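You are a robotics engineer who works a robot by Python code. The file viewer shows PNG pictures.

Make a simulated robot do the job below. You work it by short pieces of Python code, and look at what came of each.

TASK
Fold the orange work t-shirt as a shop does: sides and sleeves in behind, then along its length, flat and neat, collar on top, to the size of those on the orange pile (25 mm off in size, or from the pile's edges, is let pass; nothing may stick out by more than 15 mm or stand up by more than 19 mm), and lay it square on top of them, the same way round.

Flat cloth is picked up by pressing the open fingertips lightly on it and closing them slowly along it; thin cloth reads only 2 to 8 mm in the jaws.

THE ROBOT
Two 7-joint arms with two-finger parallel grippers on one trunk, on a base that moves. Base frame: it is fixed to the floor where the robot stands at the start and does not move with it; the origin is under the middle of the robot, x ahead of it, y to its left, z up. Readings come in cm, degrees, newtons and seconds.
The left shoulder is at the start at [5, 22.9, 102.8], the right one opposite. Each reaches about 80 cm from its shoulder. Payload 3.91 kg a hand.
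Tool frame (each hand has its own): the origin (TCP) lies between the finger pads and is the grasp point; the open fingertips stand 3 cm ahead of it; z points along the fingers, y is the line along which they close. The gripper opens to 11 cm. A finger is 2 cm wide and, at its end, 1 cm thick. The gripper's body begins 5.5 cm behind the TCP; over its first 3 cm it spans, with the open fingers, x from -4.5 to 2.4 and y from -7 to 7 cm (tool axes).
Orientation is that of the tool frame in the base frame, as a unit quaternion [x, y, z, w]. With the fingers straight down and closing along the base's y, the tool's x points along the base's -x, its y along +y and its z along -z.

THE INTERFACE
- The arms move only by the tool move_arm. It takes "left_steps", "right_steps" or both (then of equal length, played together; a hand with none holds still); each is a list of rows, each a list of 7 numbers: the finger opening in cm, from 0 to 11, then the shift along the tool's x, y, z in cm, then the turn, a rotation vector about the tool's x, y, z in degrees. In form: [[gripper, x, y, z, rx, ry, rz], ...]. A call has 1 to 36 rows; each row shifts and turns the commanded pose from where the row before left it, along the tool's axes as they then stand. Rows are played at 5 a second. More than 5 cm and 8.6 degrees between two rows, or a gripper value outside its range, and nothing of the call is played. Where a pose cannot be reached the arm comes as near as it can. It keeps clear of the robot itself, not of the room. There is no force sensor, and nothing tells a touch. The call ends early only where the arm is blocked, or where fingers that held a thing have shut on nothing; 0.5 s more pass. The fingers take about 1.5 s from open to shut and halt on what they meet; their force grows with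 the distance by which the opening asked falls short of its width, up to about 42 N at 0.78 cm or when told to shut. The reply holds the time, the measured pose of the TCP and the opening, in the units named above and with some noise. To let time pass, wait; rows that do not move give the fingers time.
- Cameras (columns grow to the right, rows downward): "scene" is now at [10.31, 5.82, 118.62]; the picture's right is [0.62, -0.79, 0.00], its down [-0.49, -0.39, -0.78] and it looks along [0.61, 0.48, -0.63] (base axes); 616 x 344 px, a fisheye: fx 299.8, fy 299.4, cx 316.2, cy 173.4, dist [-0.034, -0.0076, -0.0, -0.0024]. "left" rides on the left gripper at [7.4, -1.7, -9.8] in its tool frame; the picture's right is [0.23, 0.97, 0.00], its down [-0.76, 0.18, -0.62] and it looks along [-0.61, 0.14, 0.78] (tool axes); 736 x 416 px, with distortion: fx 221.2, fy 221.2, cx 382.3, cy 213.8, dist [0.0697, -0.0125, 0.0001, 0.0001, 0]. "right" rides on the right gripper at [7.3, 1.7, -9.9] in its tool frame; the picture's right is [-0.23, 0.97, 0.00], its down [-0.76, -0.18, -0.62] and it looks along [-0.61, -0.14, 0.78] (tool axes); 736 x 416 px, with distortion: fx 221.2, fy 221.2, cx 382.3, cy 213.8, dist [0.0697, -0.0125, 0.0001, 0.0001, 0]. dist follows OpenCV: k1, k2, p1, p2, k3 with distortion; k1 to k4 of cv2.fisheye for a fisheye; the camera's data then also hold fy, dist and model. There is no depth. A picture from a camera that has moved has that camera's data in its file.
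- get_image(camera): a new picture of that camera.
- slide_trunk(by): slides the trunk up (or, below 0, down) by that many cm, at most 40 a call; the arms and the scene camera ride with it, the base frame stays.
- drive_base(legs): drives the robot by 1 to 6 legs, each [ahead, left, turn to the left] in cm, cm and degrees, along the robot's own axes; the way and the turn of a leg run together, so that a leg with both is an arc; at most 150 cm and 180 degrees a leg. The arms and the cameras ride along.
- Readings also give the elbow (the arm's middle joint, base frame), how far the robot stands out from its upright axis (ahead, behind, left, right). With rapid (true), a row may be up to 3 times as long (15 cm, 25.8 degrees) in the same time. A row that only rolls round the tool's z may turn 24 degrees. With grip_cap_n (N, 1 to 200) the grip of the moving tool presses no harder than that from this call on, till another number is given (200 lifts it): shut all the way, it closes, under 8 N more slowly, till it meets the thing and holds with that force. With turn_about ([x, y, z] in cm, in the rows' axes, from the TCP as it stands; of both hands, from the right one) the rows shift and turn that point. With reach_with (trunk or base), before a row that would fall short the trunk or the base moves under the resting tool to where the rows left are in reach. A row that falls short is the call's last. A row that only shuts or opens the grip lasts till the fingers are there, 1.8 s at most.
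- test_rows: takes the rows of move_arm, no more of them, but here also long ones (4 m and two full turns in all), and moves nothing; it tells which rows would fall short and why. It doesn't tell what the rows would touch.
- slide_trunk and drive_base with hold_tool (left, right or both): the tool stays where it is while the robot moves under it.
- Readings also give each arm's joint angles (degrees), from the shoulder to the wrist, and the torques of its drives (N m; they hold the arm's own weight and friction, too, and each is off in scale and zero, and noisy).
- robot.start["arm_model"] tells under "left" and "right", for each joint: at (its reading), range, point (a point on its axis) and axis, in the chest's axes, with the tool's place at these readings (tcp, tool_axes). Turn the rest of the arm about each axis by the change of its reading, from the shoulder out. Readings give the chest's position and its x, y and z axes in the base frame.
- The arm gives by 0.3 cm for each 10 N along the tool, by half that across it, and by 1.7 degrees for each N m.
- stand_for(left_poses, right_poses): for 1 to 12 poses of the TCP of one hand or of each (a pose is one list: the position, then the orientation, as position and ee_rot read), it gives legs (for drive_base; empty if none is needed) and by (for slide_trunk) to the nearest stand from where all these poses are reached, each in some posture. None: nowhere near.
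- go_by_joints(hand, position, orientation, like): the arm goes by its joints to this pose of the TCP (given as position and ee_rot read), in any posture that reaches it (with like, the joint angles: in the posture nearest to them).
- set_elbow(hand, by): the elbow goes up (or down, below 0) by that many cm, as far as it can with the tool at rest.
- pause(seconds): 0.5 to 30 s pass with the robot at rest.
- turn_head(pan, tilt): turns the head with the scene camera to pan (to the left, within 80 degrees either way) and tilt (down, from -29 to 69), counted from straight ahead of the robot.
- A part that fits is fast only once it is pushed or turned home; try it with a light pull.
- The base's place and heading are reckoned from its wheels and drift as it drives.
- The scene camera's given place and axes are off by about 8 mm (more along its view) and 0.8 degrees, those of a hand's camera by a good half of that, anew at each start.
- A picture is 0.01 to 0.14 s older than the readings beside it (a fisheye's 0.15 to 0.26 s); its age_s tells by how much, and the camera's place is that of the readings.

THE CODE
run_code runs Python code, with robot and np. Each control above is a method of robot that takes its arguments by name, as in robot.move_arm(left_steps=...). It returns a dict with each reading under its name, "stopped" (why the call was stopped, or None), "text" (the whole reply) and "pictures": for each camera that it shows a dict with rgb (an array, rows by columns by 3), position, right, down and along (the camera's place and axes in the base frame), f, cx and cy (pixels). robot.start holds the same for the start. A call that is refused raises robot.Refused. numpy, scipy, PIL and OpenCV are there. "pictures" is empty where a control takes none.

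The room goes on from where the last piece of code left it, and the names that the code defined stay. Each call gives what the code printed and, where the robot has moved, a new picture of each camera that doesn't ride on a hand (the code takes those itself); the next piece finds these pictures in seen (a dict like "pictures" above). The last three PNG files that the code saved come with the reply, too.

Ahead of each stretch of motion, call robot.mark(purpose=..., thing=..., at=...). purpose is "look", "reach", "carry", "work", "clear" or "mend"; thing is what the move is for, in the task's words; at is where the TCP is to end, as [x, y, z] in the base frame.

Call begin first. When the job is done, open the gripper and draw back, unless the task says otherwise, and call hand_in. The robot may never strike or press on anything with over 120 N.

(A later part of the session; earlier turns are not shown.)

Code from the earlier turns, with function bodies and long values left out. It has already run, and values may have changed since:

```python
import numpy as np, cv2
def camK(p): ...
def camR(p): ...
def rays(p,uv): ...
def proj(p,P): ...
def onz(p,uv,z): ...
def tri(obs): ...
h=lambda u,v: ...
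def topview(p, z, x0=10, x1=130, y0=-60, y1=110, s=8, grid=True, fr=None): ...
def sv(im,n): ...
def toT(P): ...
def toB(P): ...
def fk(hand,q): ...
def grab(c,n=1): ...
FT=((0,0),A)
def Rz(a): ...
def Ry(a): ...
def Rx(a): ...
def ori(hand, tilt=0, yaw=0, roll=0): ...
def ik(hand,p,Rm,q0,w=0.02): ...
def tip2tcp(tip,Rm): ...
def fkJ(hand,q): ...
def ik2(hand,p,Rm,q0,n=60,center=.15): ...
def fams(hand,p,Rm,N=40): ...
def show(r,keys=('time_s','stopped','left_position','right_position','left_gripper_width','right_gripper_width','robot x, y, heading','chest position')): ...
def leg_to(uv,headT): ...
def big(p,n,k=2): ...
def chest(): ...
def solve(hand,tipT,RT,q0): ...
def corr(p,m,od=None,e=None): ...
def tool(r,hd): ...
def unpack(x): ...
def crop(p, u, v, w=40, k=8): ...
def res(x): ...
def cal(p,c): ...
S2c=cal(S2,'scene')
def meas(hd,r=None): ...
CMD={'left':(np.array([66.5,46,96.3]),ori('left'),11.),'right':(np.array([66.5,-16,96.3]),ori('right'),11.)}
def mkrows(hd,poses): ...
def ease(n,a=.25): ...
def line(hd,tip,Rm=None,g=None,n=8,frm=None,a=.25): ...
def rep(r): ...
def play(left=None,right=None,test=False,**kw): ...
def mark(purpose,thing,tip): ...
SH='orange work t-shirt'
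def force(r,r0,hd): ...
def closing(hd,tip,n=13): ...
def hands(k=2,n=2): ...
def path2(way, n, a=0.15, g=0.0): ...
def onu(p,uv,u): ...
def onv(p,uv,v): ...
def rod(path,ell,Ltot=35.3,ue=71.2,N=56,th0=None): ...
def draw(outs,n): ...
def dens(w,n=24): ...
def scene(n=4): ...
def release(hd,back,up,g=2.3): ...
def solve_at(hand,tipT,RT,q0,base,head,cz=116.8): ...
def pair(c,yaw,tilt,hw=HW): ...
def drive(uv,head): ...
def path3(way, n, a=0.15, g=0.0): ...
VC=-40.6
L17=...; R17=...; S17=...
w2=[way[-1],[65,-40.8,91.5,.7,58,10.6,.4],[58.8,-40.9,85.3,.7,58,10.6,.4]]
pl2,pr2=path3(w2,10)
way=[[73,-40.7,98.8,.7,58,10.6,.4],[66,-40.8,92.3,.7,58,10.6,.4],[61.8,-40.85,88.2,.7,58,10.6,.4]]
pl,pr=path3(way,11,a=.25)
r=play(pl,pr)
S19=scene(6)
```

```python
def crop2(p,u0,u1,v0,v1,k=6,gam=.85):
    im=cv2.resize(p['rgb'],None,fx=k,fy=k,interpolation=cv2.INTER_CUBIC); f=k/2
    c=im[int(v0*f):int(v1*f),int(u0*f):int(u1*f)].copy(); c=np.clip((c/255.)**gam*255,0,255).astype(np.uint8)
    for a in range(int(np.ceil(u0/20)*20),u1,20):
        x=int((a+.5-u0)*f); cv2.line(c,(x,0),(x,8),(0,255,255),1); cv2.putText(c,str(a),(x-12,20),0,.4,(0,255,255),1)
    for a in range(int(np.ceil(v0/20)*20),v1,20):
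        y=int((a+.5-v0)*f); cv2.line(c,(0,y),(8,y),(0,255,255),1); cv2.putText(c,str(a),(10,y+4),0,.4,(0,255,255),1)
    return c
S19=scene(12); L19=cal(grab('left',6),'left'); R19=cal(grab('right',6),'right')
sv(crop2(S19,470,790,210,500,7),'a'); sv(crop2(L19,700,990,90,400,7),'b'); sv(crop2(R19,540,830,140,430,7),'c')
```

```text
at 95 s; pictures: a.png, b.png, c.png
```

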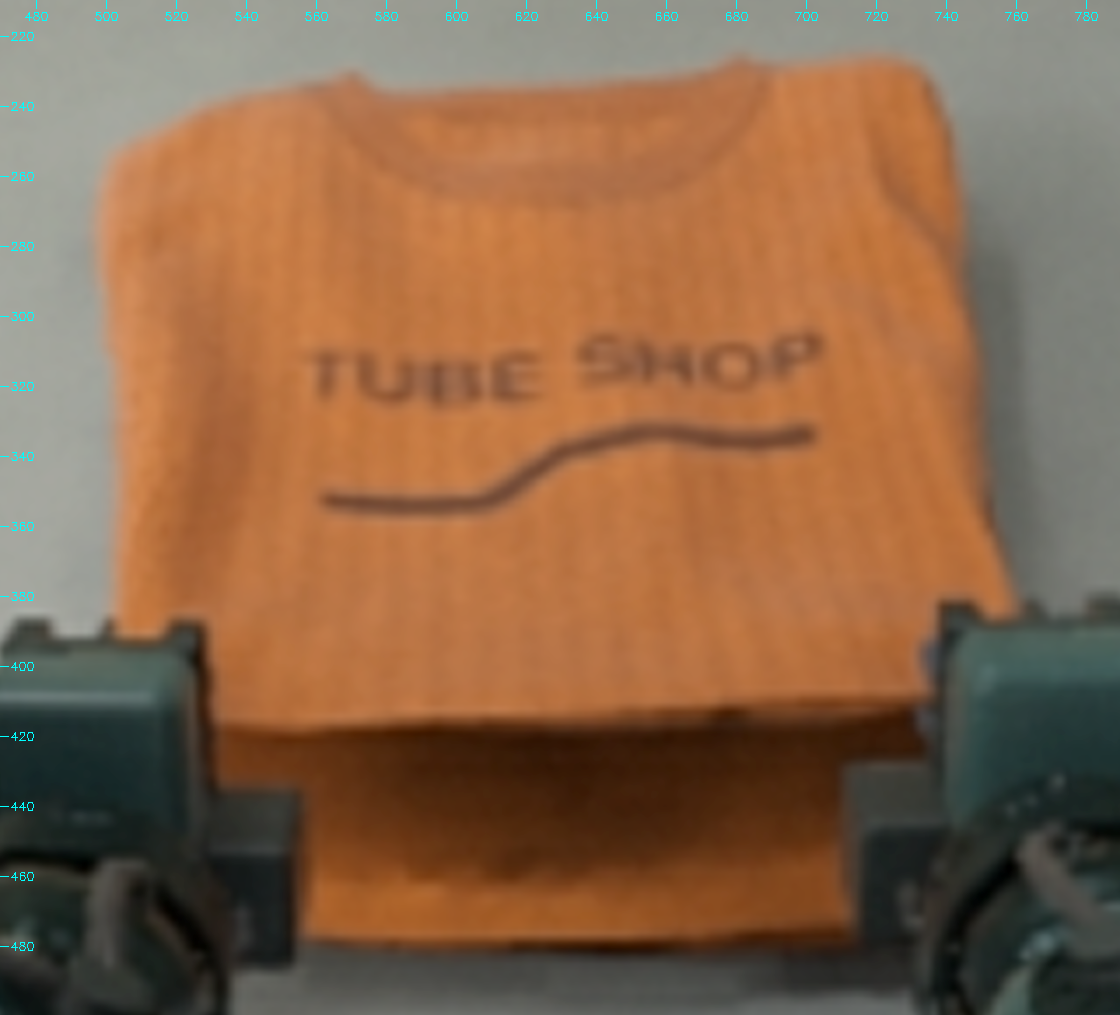

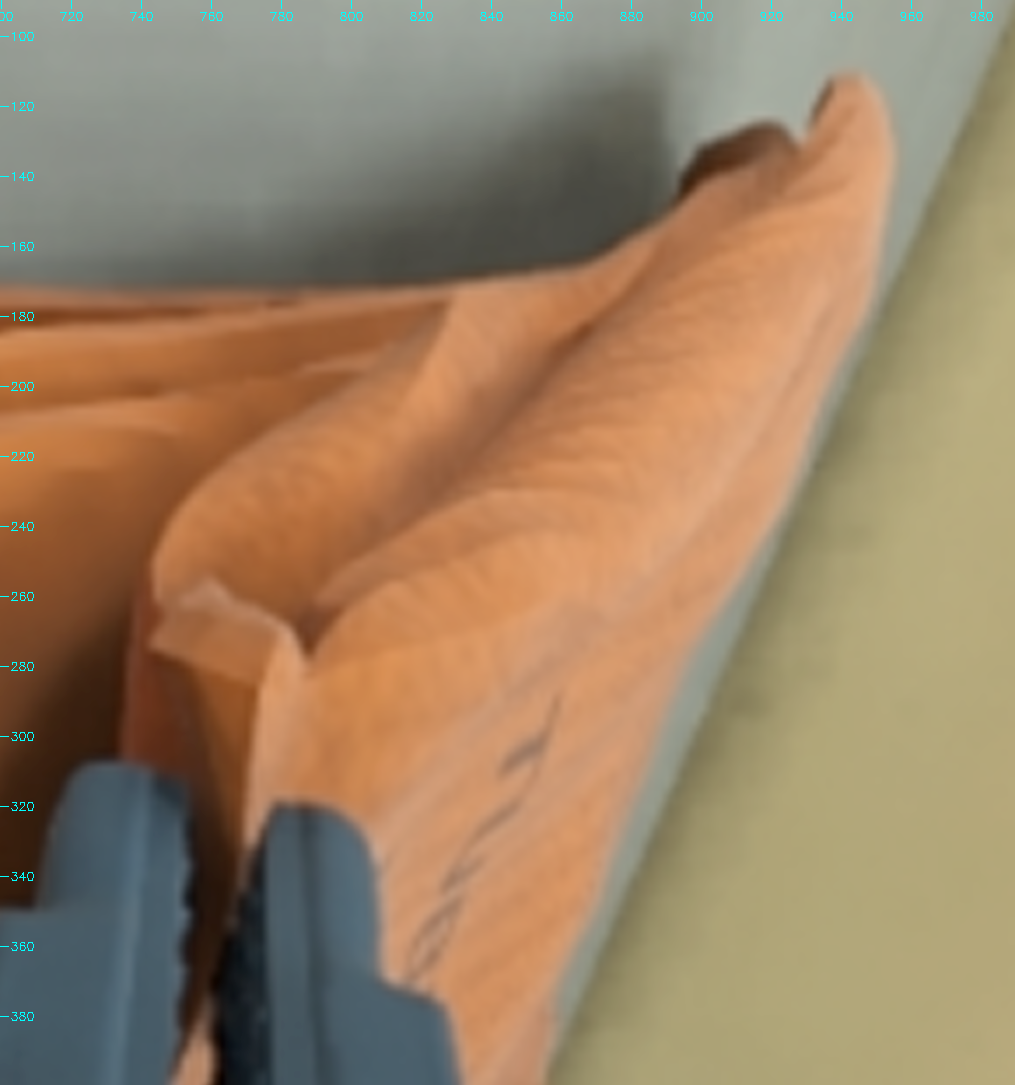

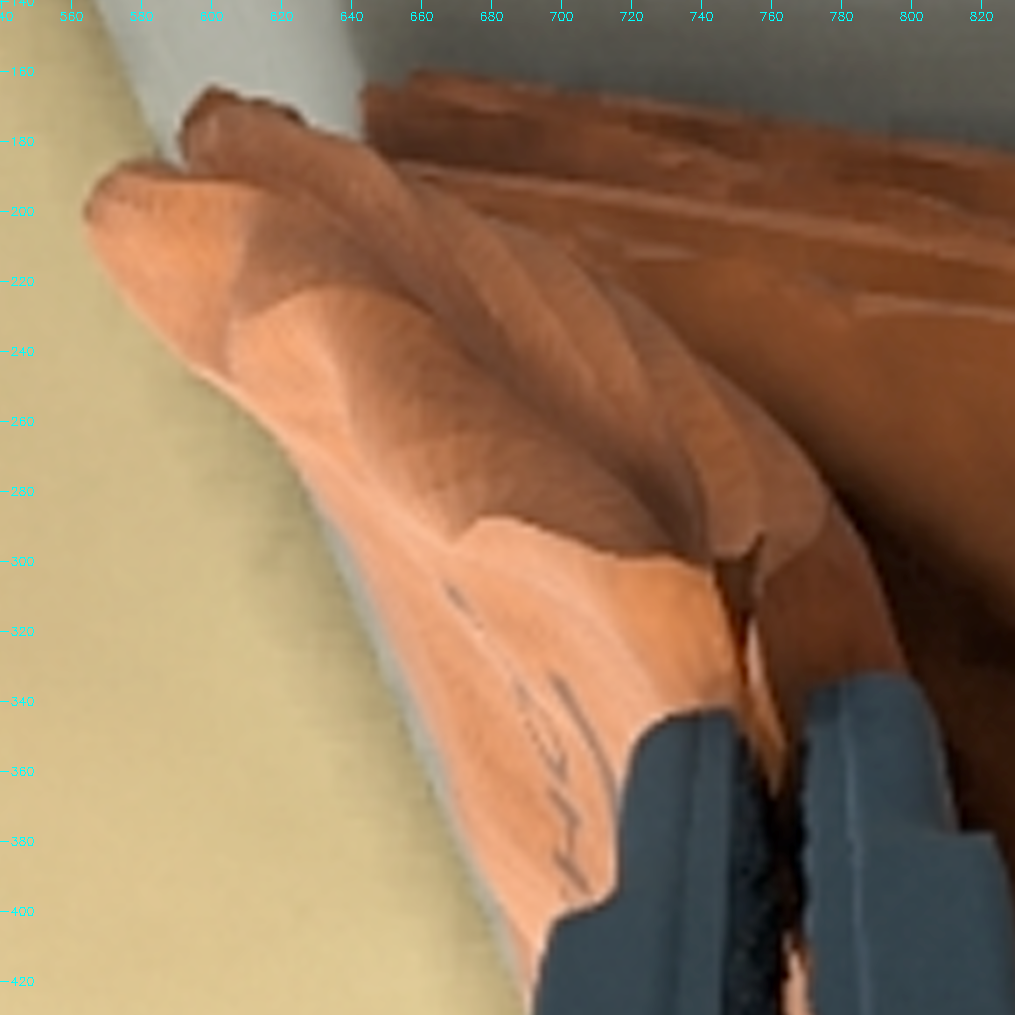

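```python
for n,o in [('L shoulder',[(S19,h(500,258)),(L19,h(942,110))]),('L shoulder top',[(S19,h(525,240)),(L19,h(955,140))]),('T',[(S19,h(556,310)),(L19,h(860,288))]),('R shoulder top',[(S19,h(724,226)),(R19,h(564,199))]),('R shoulder edge',[(S19,h(738,236)),(R19,h(580,186))]),('R bump',[(S19,h(720,256)),(R19,h(605,240))]),('logo end',[(S19,h(703,333)),(R19,h(698,333))]),('P',[(S19,h(704,307)),(R19,h(667,306))])]:
    X_,e_=tri(o); print(n,toT(X_),e_)
print(toT(onz(L19,[h(920,125),h(895,143)],84)),toT(onz(R19,[h(601,165),h(626,174)],84)))
print('pile near-right top', onv(R19,[h(1010,240),h(1063,225),h(645,166),h(655,187)],-54.3),onv(L19,[h(538,212),h(535,175)],-27.6))
```

```text
L shoulder [ 88.94 -23.05  84.29] [0.07, 0.07]
L shoulder top [ 92.57 -25.24  84.81] [0.94, 0.94]
T [ 76.48 -32.01  86.75] [0.09, 0.09]
R shoulder top [ 92.49 -53.43  86.78] [0.26, 0.26]
R shoulder edge [ 91.   -54.66  85.84] [0.41, 0.41]
R bump [ 85.84 -51.69  86.66] [0.26, 0.26]
logo end [ 72.82 -48.5   86.42] [0.18, 0.18]
P [ 76.94 -48.97  86.43] [0.16, 0.16]
[[ 86.23 -24.04  84.  ]
 [ 82.38 -25.13  84.  ]] [[ 89.07 -55.31  84.  ]
 [ 83.63 -54.99  84.  ]]
pile near-right top [[ 57.42 -54.3   83.06]
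 [ 56.92 -54.3   81.98]
 [ 90.45 -54.3   80.46]
 [ 80.45 -54.3   83.47]] [[ 57.86 -27.6   83.54]
 [ 59.9  -27.6   80.77]]
at 95 s; pictures: none, as the robot has not moved
```

```python
way=[[61.8,-40.85,88.2,.7,58,10.6,.4],[66,-40.6,98,.7,56,10.6,.4],[72,-40.2,110,.4,52,10.6,.4],[80,-40,119.5,0,50,10.6,.4]]
pl,pr=path3(way,17,a=.2)
r=play(pl,pr,test=True)
if 'every row' in r['text']:
    mark('mend',SH,[45,0,82]); r=play(pl,pr)
    S20=scene(4)
    r=drive((10,0.5),0)
    L21,R21=hands(); S21=scene(4); big(S21,'s')
```

```text
every row is in reach
t 99.0 stopped None chest z 121.0
  left tip [ 79.91 -29.36 119.65] err [-0.09  0.04 -0.05] rot [ 0.3 -0.2 -0.2] g 0.51 q [114, 28, -99, 92, 65, -70, -20] tq [15.62, -0.81, 6.16, -2.87, -0.68, 0.25, 0.04]
  right tip [ 80.04 -50.35 119.14] err [ 0.04  0.25 -0.16] rot [-0.3 -0.3  0.3] g 0.47 q [104, 30, -87, 93, 58, -77, -24] tq [14.2, 0.26, 6.24, -1.5, -0.88, 0.13, 0.16]
leg [-6.5 40.2 -0.2]
base [ 10.     0.93 121.  ] -0.10000000000000142
t 103.3 stopped None chest z 120.98
  left tip [ 73.28  11.18 119.59] err [-0.05  0.03 -0.11] rot [ 0.2 -0.3 -0.2] g 0.51 q [114, 28, -99, 92, 65, -70, -20] tq [15.87, -0.95, 6.43, -2.96, -0.68, 0.28, -0.01]
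  right tip [ 73.33  -9.83 119.1 ] err [ 0.02  0.21 -0.2 ] rot [-0.3 -0.3  0.2] g 0.47 q [104, 30, -87, 93, 58, -77, -24] tq [13.87, 0.47, 6.21, -1.7, -0.88, 0.15, 0.13]
at 104 s; pictures: scene, l.png, r.png, s.png
```

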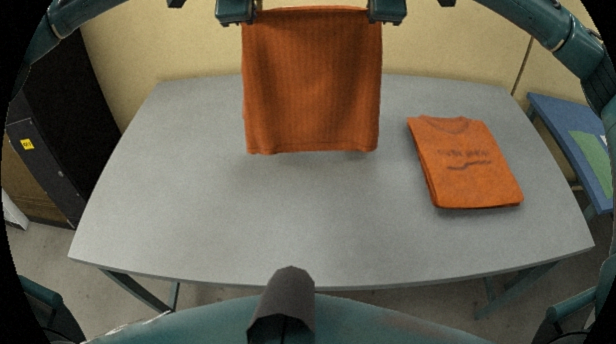

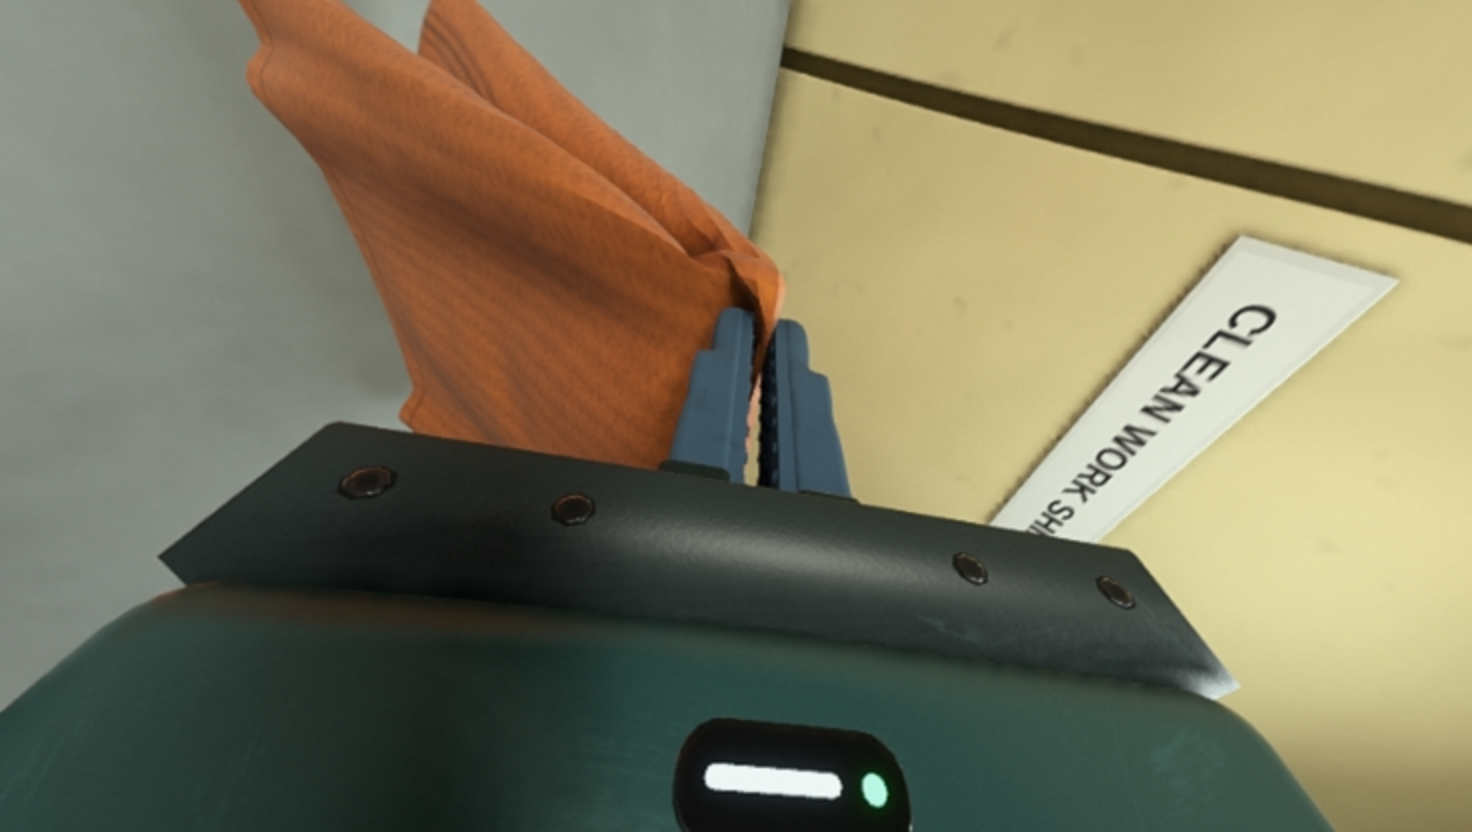

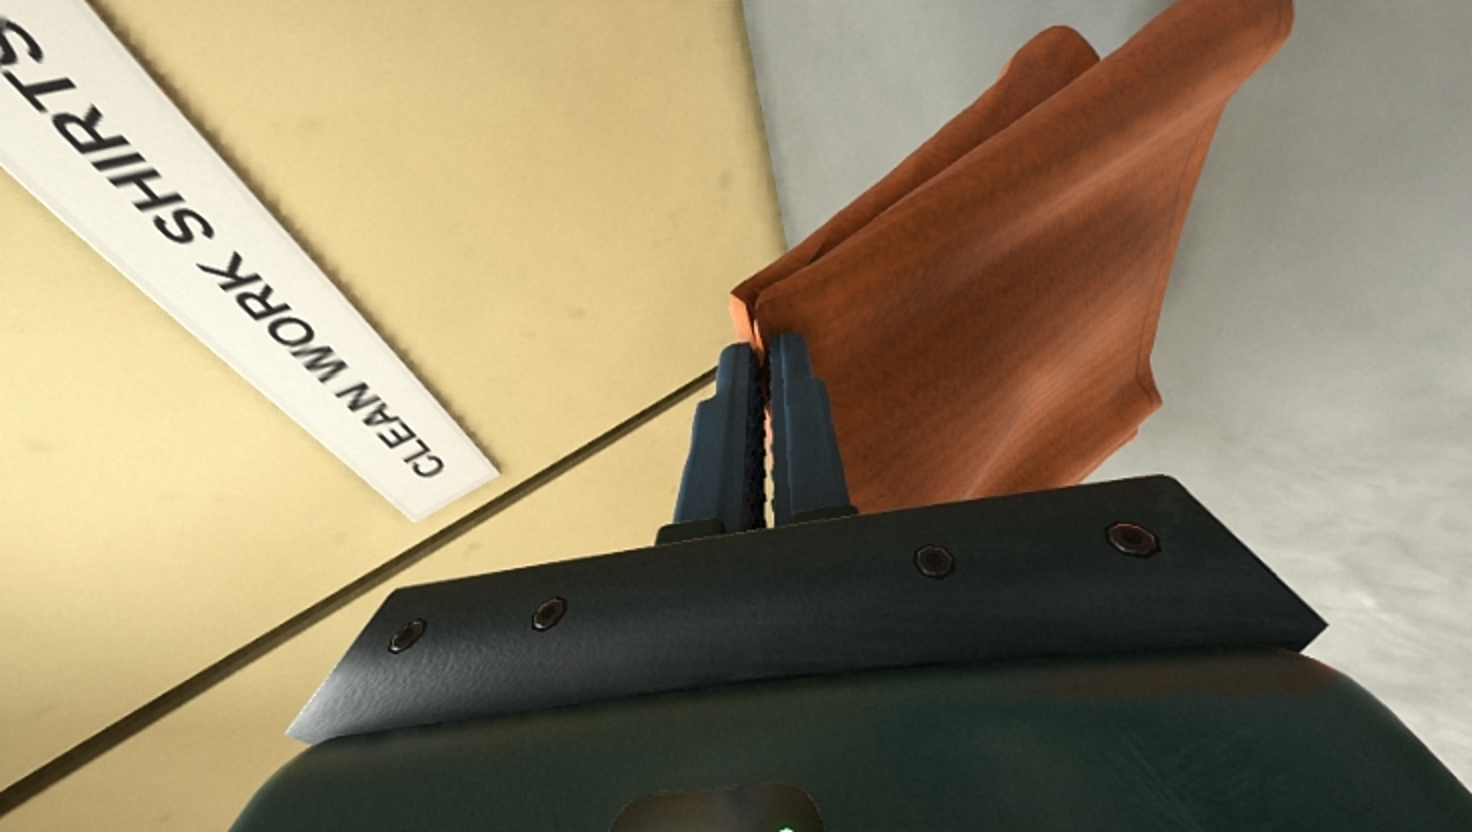

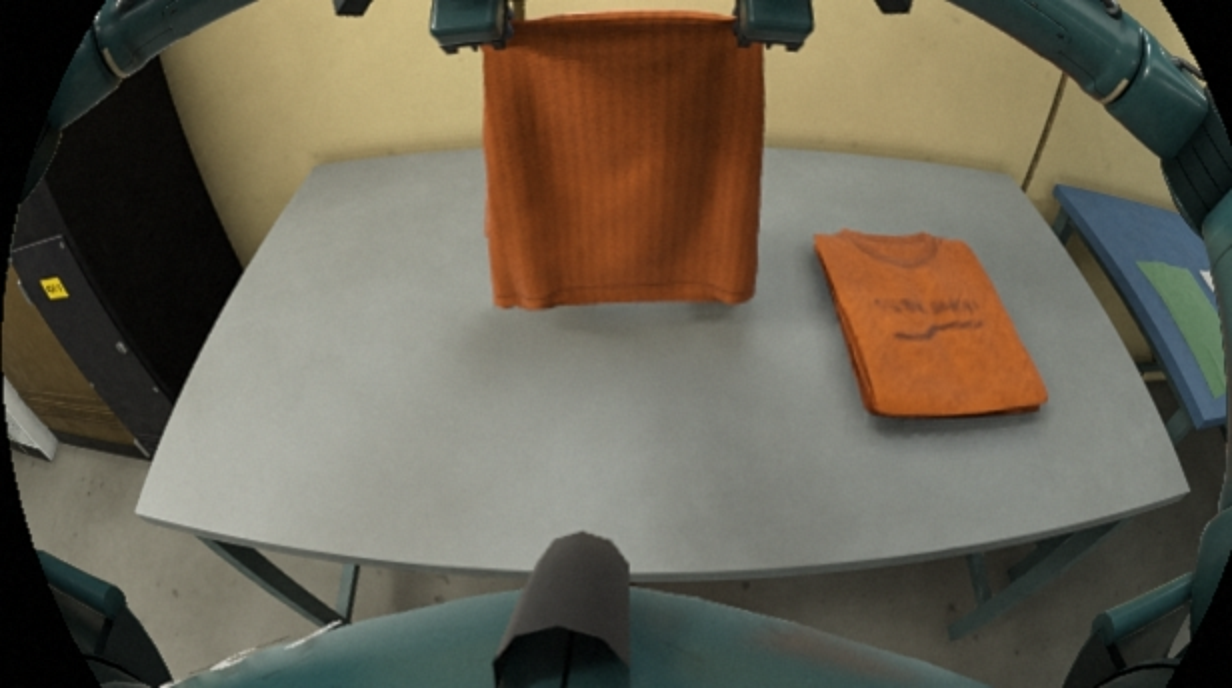

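```python
cl,cr=CMD['left'][0],CMD['right'][0]; c=(cl+cr)/2; print(c)
way=[[*c,-.3,50,10.6,.4],[78.5,.7,117,0,50,10.6,.4],[80,.7,113.8,0,50,10.6,.4],[76.5,.7,111.7,0,50,10.6,.4],[70,.7,108,0,48,10.6,.4],[61.5,.7,101,0,45,10.6,.4],[52,.7,91,0,42,10.6,.4],[45.5,.7,82.4,0,40,10.6,.4]]
pl,pr=path3(way,30,a=.15)
r=play(pl,pr,test=True)
if 'every row' in r['text']:
    mark('mend',SH,pl[-1][0]); r=play(pl,pr)
    L22,R22=hands(); S22=scene(6); big(S22,'s')
```

```text
[ 73.32   0.56 119.5 ]
every row is in reach
t 110.7 stopped None chest z 121.03
  left tip [45.54 11.46 82.42] err [ 0.04  0.16 -0.18] rot [ 0.3 -0.1 -0.2] g 0.49 q [73, 28, -127, 129, 11, -88, 32] tq [9.95, 0.29, 3.71, 2.44, -0.24, -0.31, -0.04]
  right tip [ 45.68 -10.01  81.88] err [ 0.18 -0.11 -0.32] rot [-0.3 -0.3  0. ] g 0.46 q [63, 34, -117, 128, 6, -89, 22] tq [7.9, 1.16, 3.29, 2.87, -0.47, -0.34, 0.06]
at 111 s; pictures: scene, l.png, r.png, s.png
```

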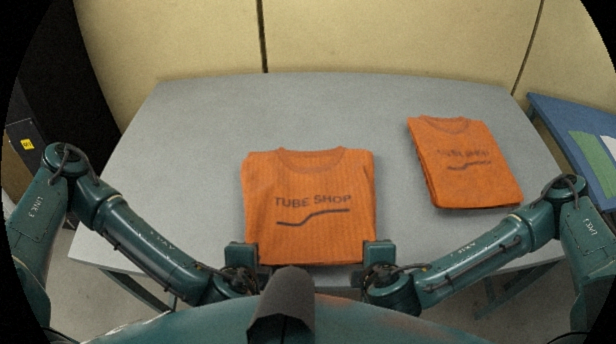

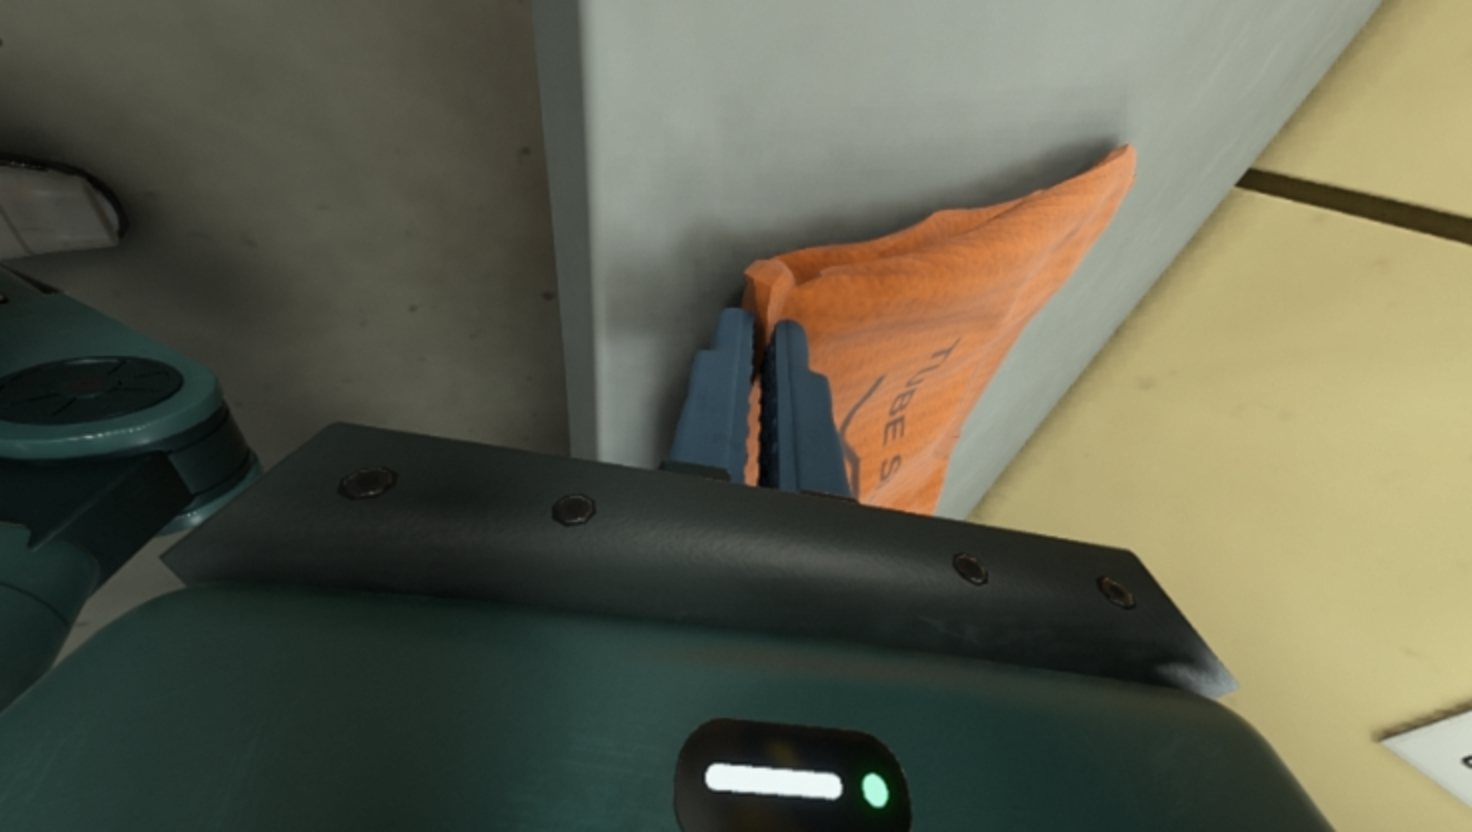

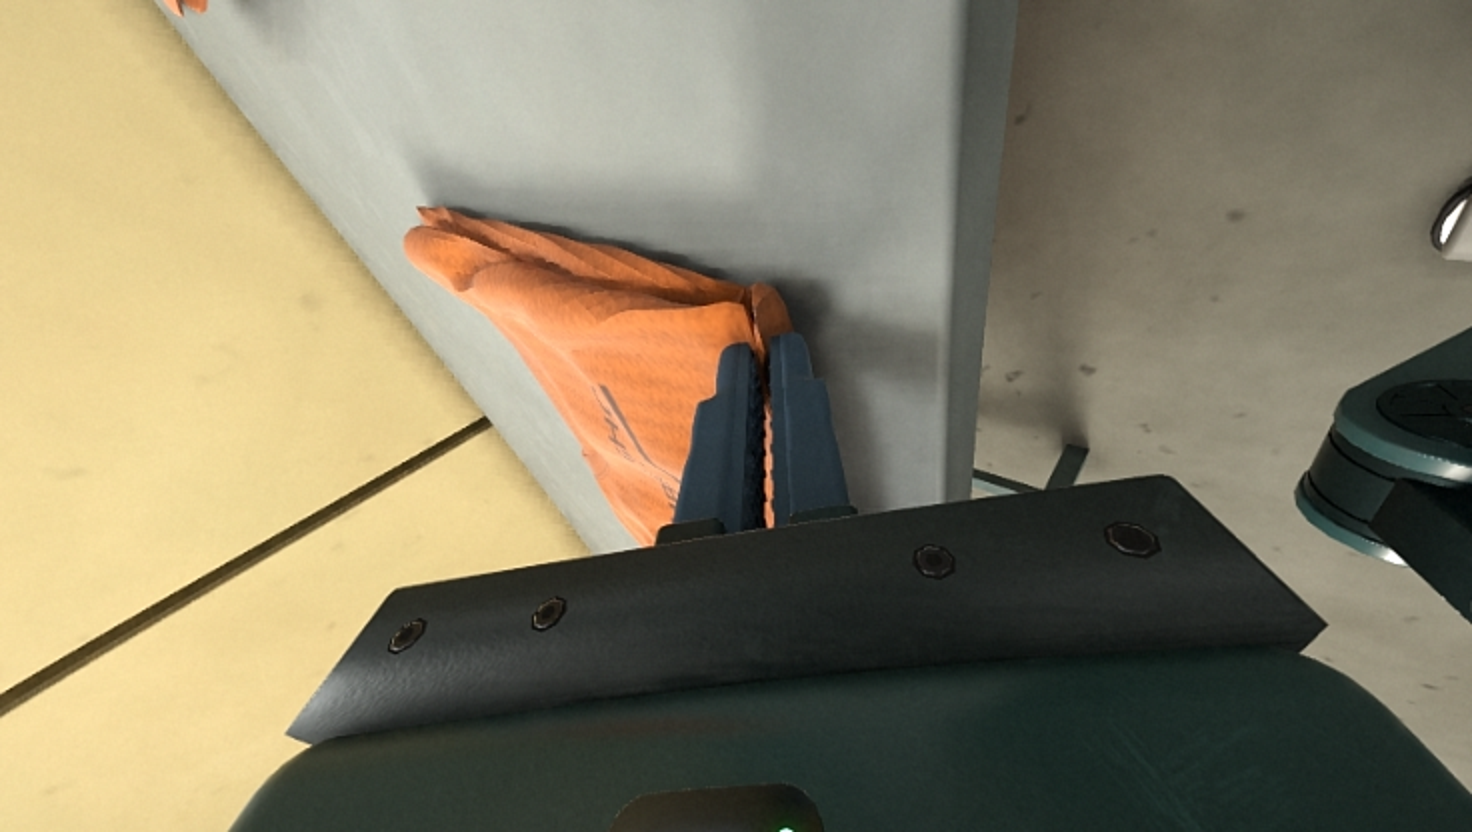

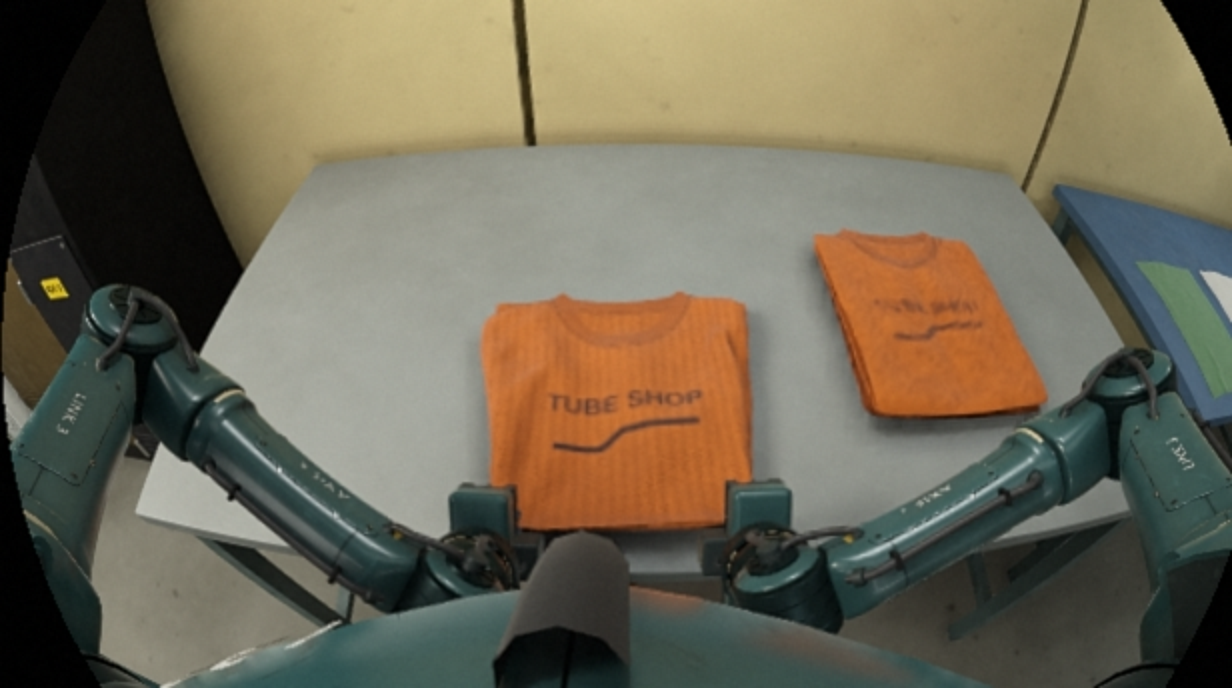

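```python
def release2(hd,back,tip,Rm2,g=2.4,gend=4.7,n=10):
    t,Rm,_=CMD[hd]; b=np.array(back,float)
    out=[(t+[0,0,.1],Rm,1.5),(t+b*.08+[0,0,.25],Rm,g),(t+b*.3+[0,0,.35],Rm,g),(t+b*.62+[0,0,.6],Rm,g),(t+b*.95+[0,0,1.5],Rm,g)]
    return out+line(hd,tip,Rm2,gend,n=n,frm=out[-1],a=.2)
pl=release2('left',[-1.5,4.5,0],[58,22,94],ori('left',15)); pr=release2('right',[-1.5,-4.5,0],[58,-16,94],ori('right',15))
r=play(pl,pr,test=True)
if 'every row' in r['text']:
    mark('mend',SH,pl[-1][0]); r=play(pl,pr)
    L23,R23=hands(n=4); S23=scene(10); sv(topview(S23,82,38,85,-22,24,s=20,fr=FT),'s')
```

```text
every row is in reach
t 114.1 stopped None chest z 121.11
  left tip [57.99 22.02 93.91] err [-0.01  0.02 -0.09] rot [ 0.1 -0.1 -0.5] g 4.71 q [99, 49, -112, 111, 76, -66, -25] tq [13.09, -1.81, 6.11, -0.96, -0.16, 0.05, 0.01]
  right tip [ 58.15 -15.98  93.81] err [ 0.15  0.02 -0.19] rot [-0.2 -0.2  0.3] g 4.65 q [90, 44, -102, 110, 72, -74, -20] tq [11.62, 0.22, 5.86, -0.11, -0.38, -0.1, 0.11]
at 114 s; pictures: scene, l.png, r.png, s.png
```

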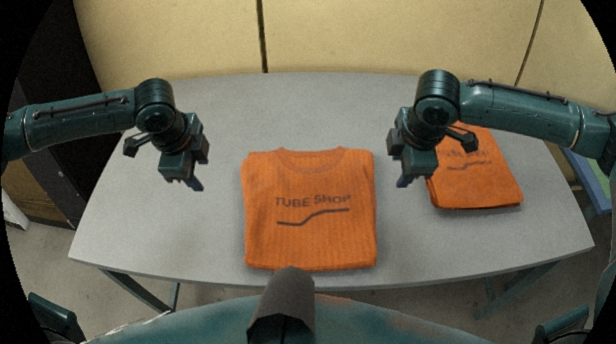

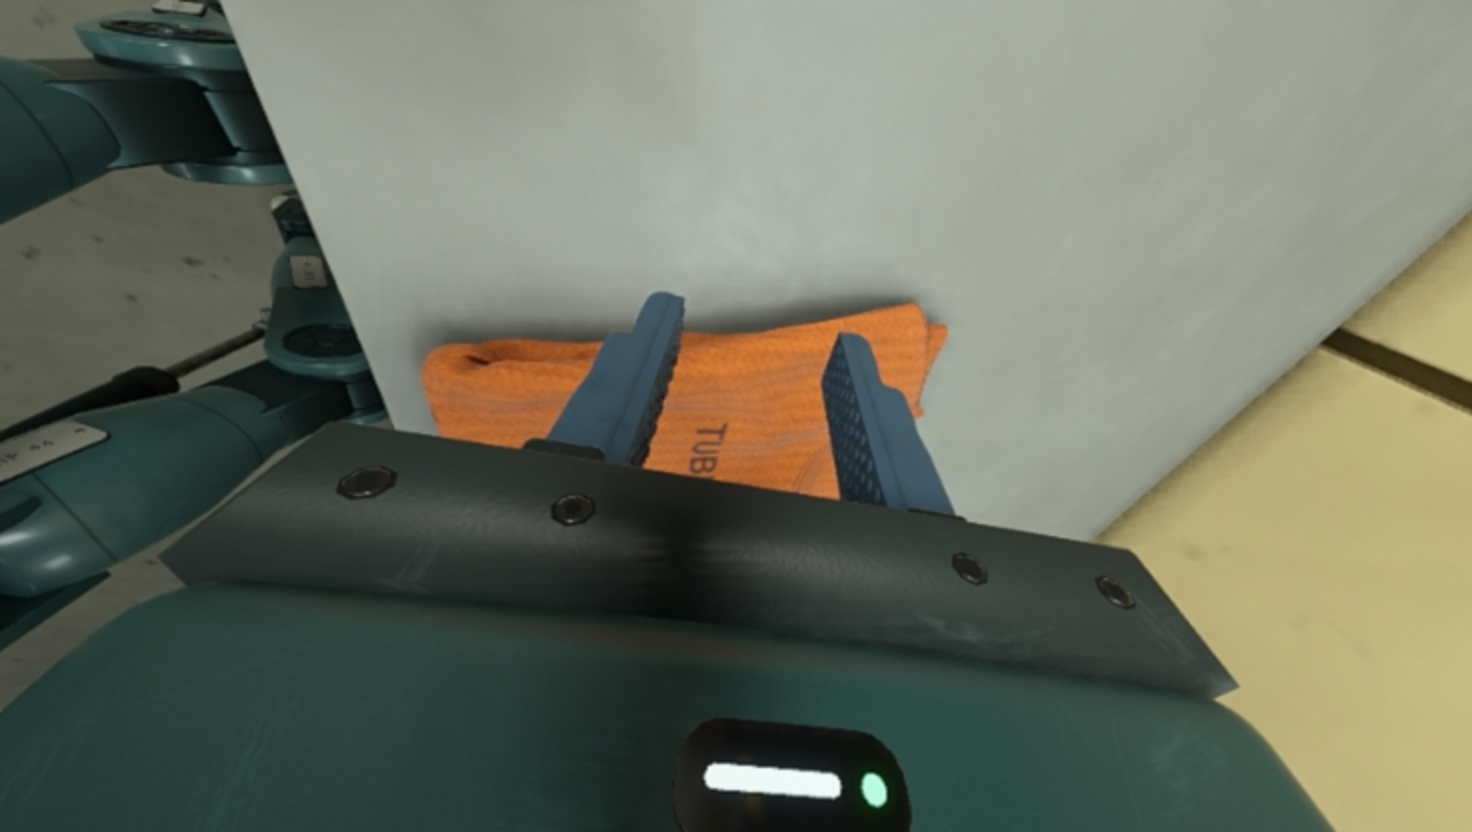

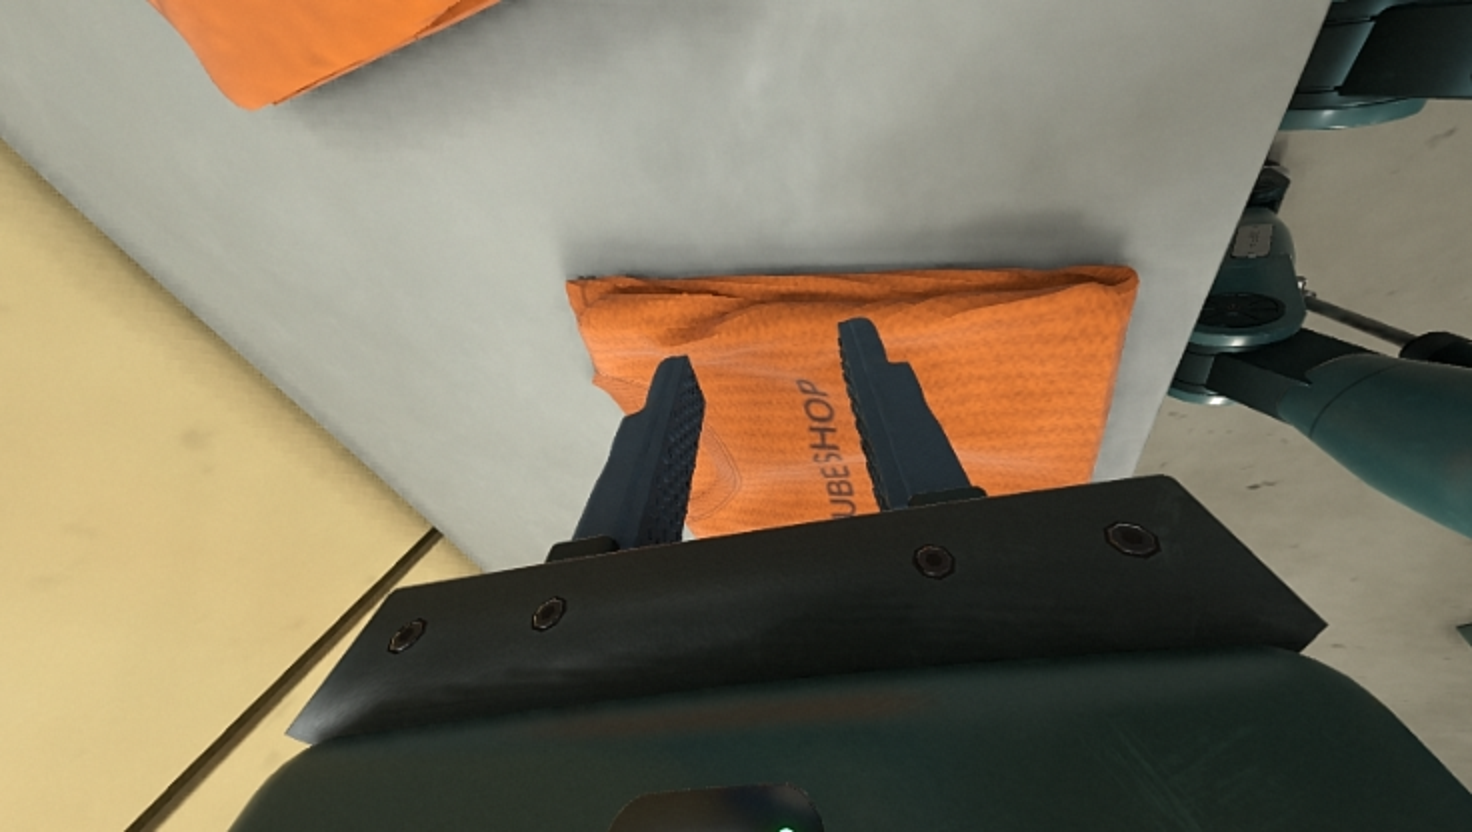

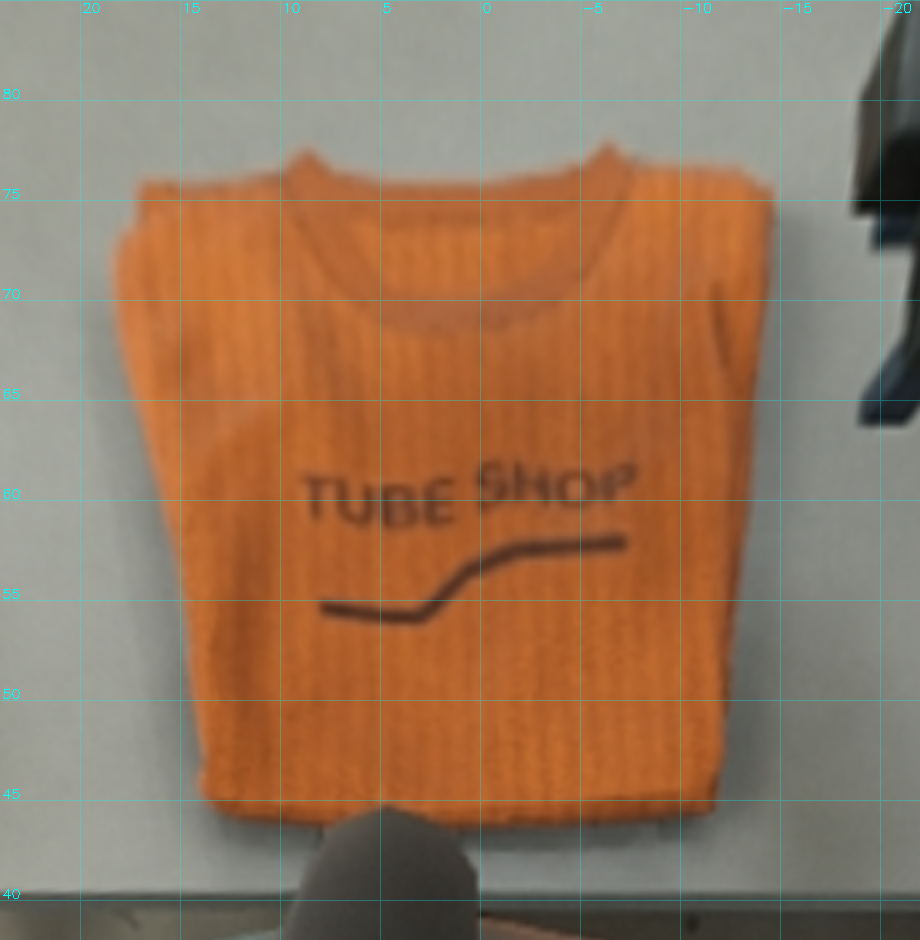

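```python
sv(crop2(S23,460,780,270,560,7),'a'); sv(crop2(L23,400,980,280,520,5),'b'); sv(crop2(R23,540,1160,250,550,4),'c')
```

```text
at 114 s; pictures: a.png, b.png, c.png
```

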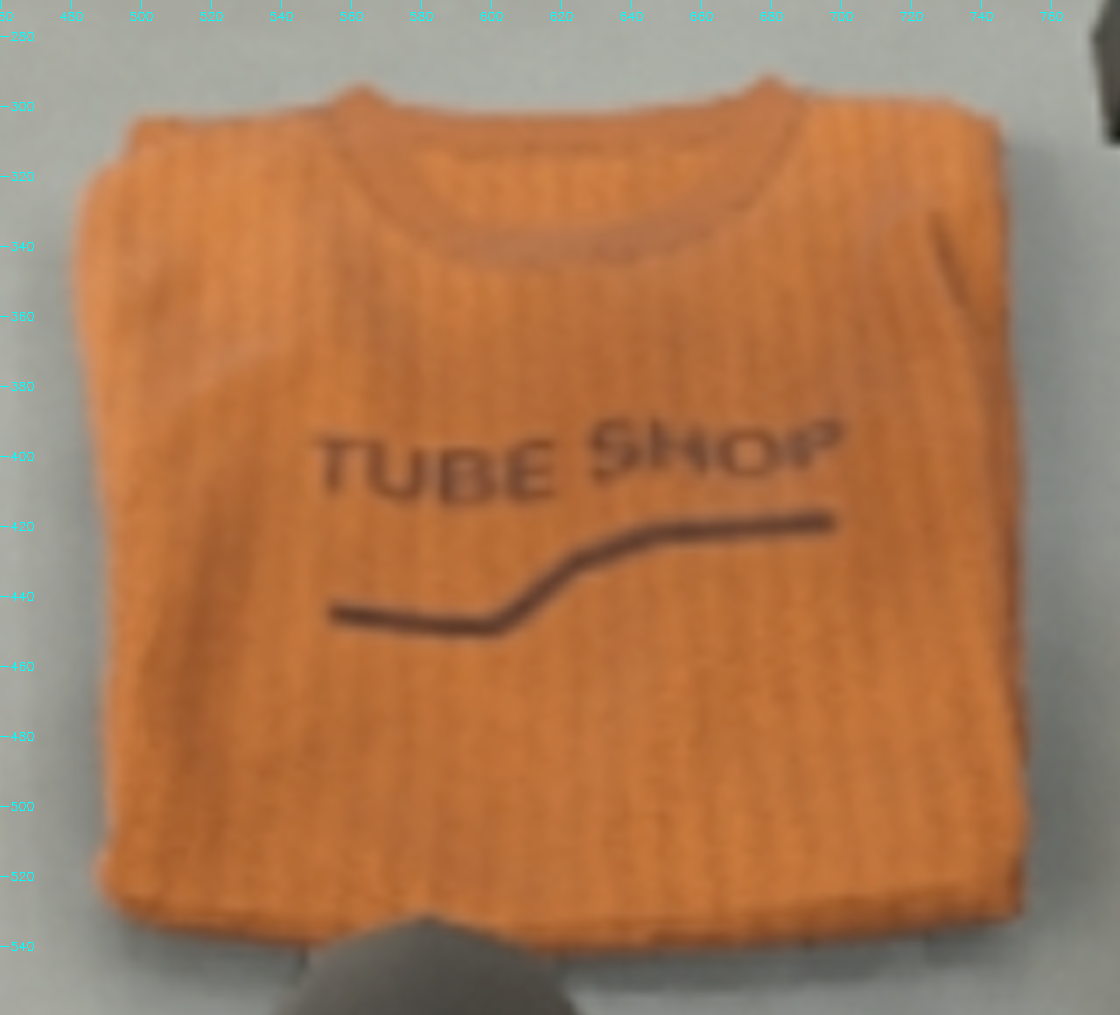

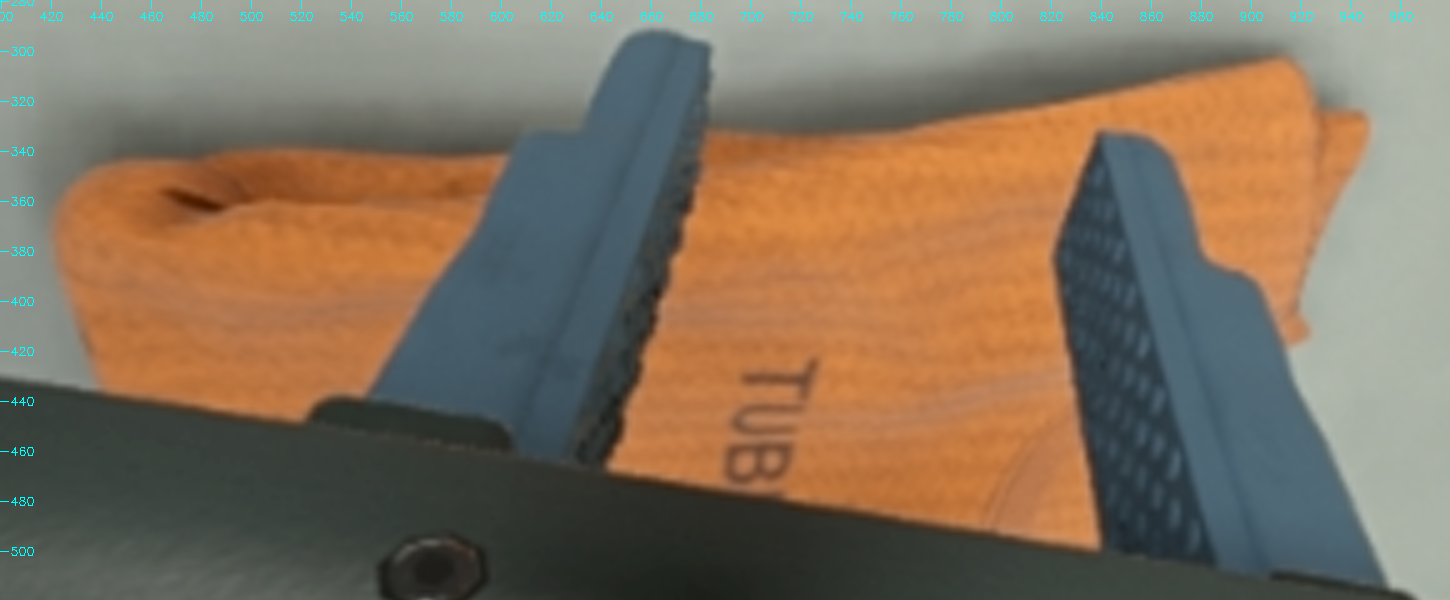

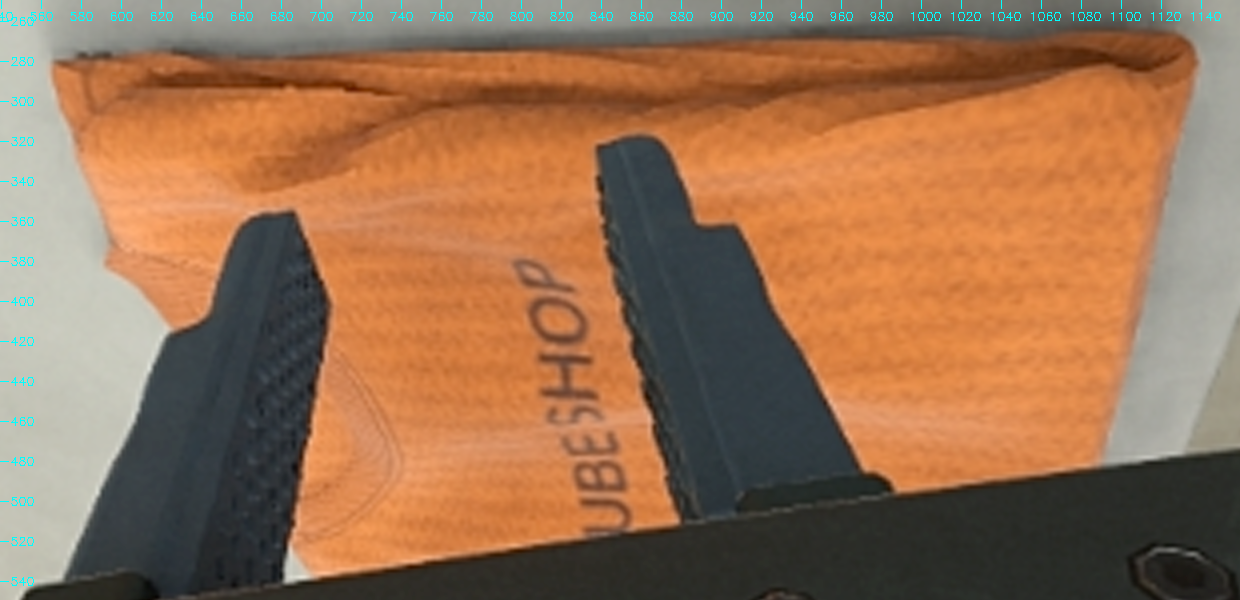

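```python
for n,o in [('L shoulder',[(S23,h(484,322)),(L23,h(916,303))]),('L hem',[(S23,h(499,304)),(L23,h(946,325))]),('L collar',[(S23,h(563,294)),(L23,h(923,414))]),('T',[(S23,h(549,395)),(L23,h(725,423))]),('T foot',[(S23,h(554,411)),(L23,h(696,430))]),('R collar',[(S23,h(680,291)),(R23,h(592,382))]),('R hem',[(S23,h(745,305)),(R23,h(567,281))]),('P',[(S23,h(701,393)),(R23,h(801,379))]),('S',[(S23,h(636,398)),(R23,h(825,461))]),('B',[(S23,h(592,406)),(L23,h(703,466)),(R23,h(839,489))]),('U',[(S23,h(572,404)),(L23,h(708,449)),(R23,h(843,507))])]:
    X_,e_=tri(o); print(n,toT(X_),e_)
print(toT(onz(S23,[h(136,513),h(1188,490)],79.9)))
```

```text
L shoulder [73.54 18.68 80.9 ] [0.03, 0.03]
L hem [76.97 17.23 80.76] [0.01, 0.01]
L collar [79.3   8.88 80.48] [0.21, 0.21]
T [61.34  8.95 81.94] [0.14, 0.14]
T foot [59.32  8.22 81.8 ] [0.2, 0.2]
R collar [79.47 -6.72 80.06] [0.29, 0.29]
R hem [ 76.47 -15.11  80.45] [0.26, 0.26]
P [60.75 -7.87 82.56] [0.12, 0.12]
S [60.15 -0.71 82.61] [0.08, 0.08]
B [60.22  4.03 81.18] [0.15, 0.44, 0.44]
U [60.22  6.15 81.42] [0.25, 0.51, 0.6]
[[ 41.25  65.29  79.9 ]
 [ 41.24 -82.36  79.9 ]]
at 114 s; pictures: none, as the robot has not moved
```

```python
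mark('mend',SH,[78.4,8.9,86])
r=drive((17,15),0)
RR=Ry(-15)@ori('right',0,90); RL=Ry(-15)@ori('left',0,-60)
pl=line('left',[72,34,92],RL,4.5,n=16); pr=line('right',[77.6,8.9,86],RR,4.2,n=16)
r=play(pl,pr,test=True)
if 'every row' in r['text']:
    r=play(pl,pr); L24,R24=hands(); S24=scene(4)
    sv(topview(R24,80.5,68,88,-2,22,s=36,fr=FT),'s')
```

```text
leg [ 6.9 14.2  0.1]
base [ 16.85  14.95 121.11] 0.1999999999999993
t 116.3 stopped None chest z 121.12
  left tip [64.71 36.48 93.87] err [ 0.01  0.1  -0.13] rot [ 0.1 -0.1 -0.4] g 4.71 q [99, 49, -112, 111, 76, -66, -25] tq [13.14, -1.54, 5.93, -0.59, -0.15, 0.1, -0.01]
  right tip [65.09 -1.59 93.78] err [ 0.14  0.03 -0.22] rot [-0.2 -0.3  0.3] g 4.65 q [90, 44, -102, 110, 72, -74, -20] tq [11.48, 0.79, 5.54, -0.24, -0.33, -0.02, 0.09]
every row is in reach
t 120.0 stopped None chest z 121.12
  left tip [72.04 34.04 91.89] err [ 0.04  0.04 -0.11] rot [ 0.1  0.1 -0.6] g 4.41 q [96, 37, -114, 91, 82, -61, -93] tq [15.23, -0.48, 6.08, -0.84, -0.21, 0.18, 0.05]
  right tip [77.74  8.97 85.72] err [ 0.14  0.07 -0.28] rot [-0.1 -0.2  0.4] g 4.35 q [82, 11, -106, 61, 79, -62, -124] tq [15.88, 0.73, 4.6, -0.57, -0.33, 0.04, 0.12]
at 120 s; pictures: scene, l.png, r.png, s.png
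```

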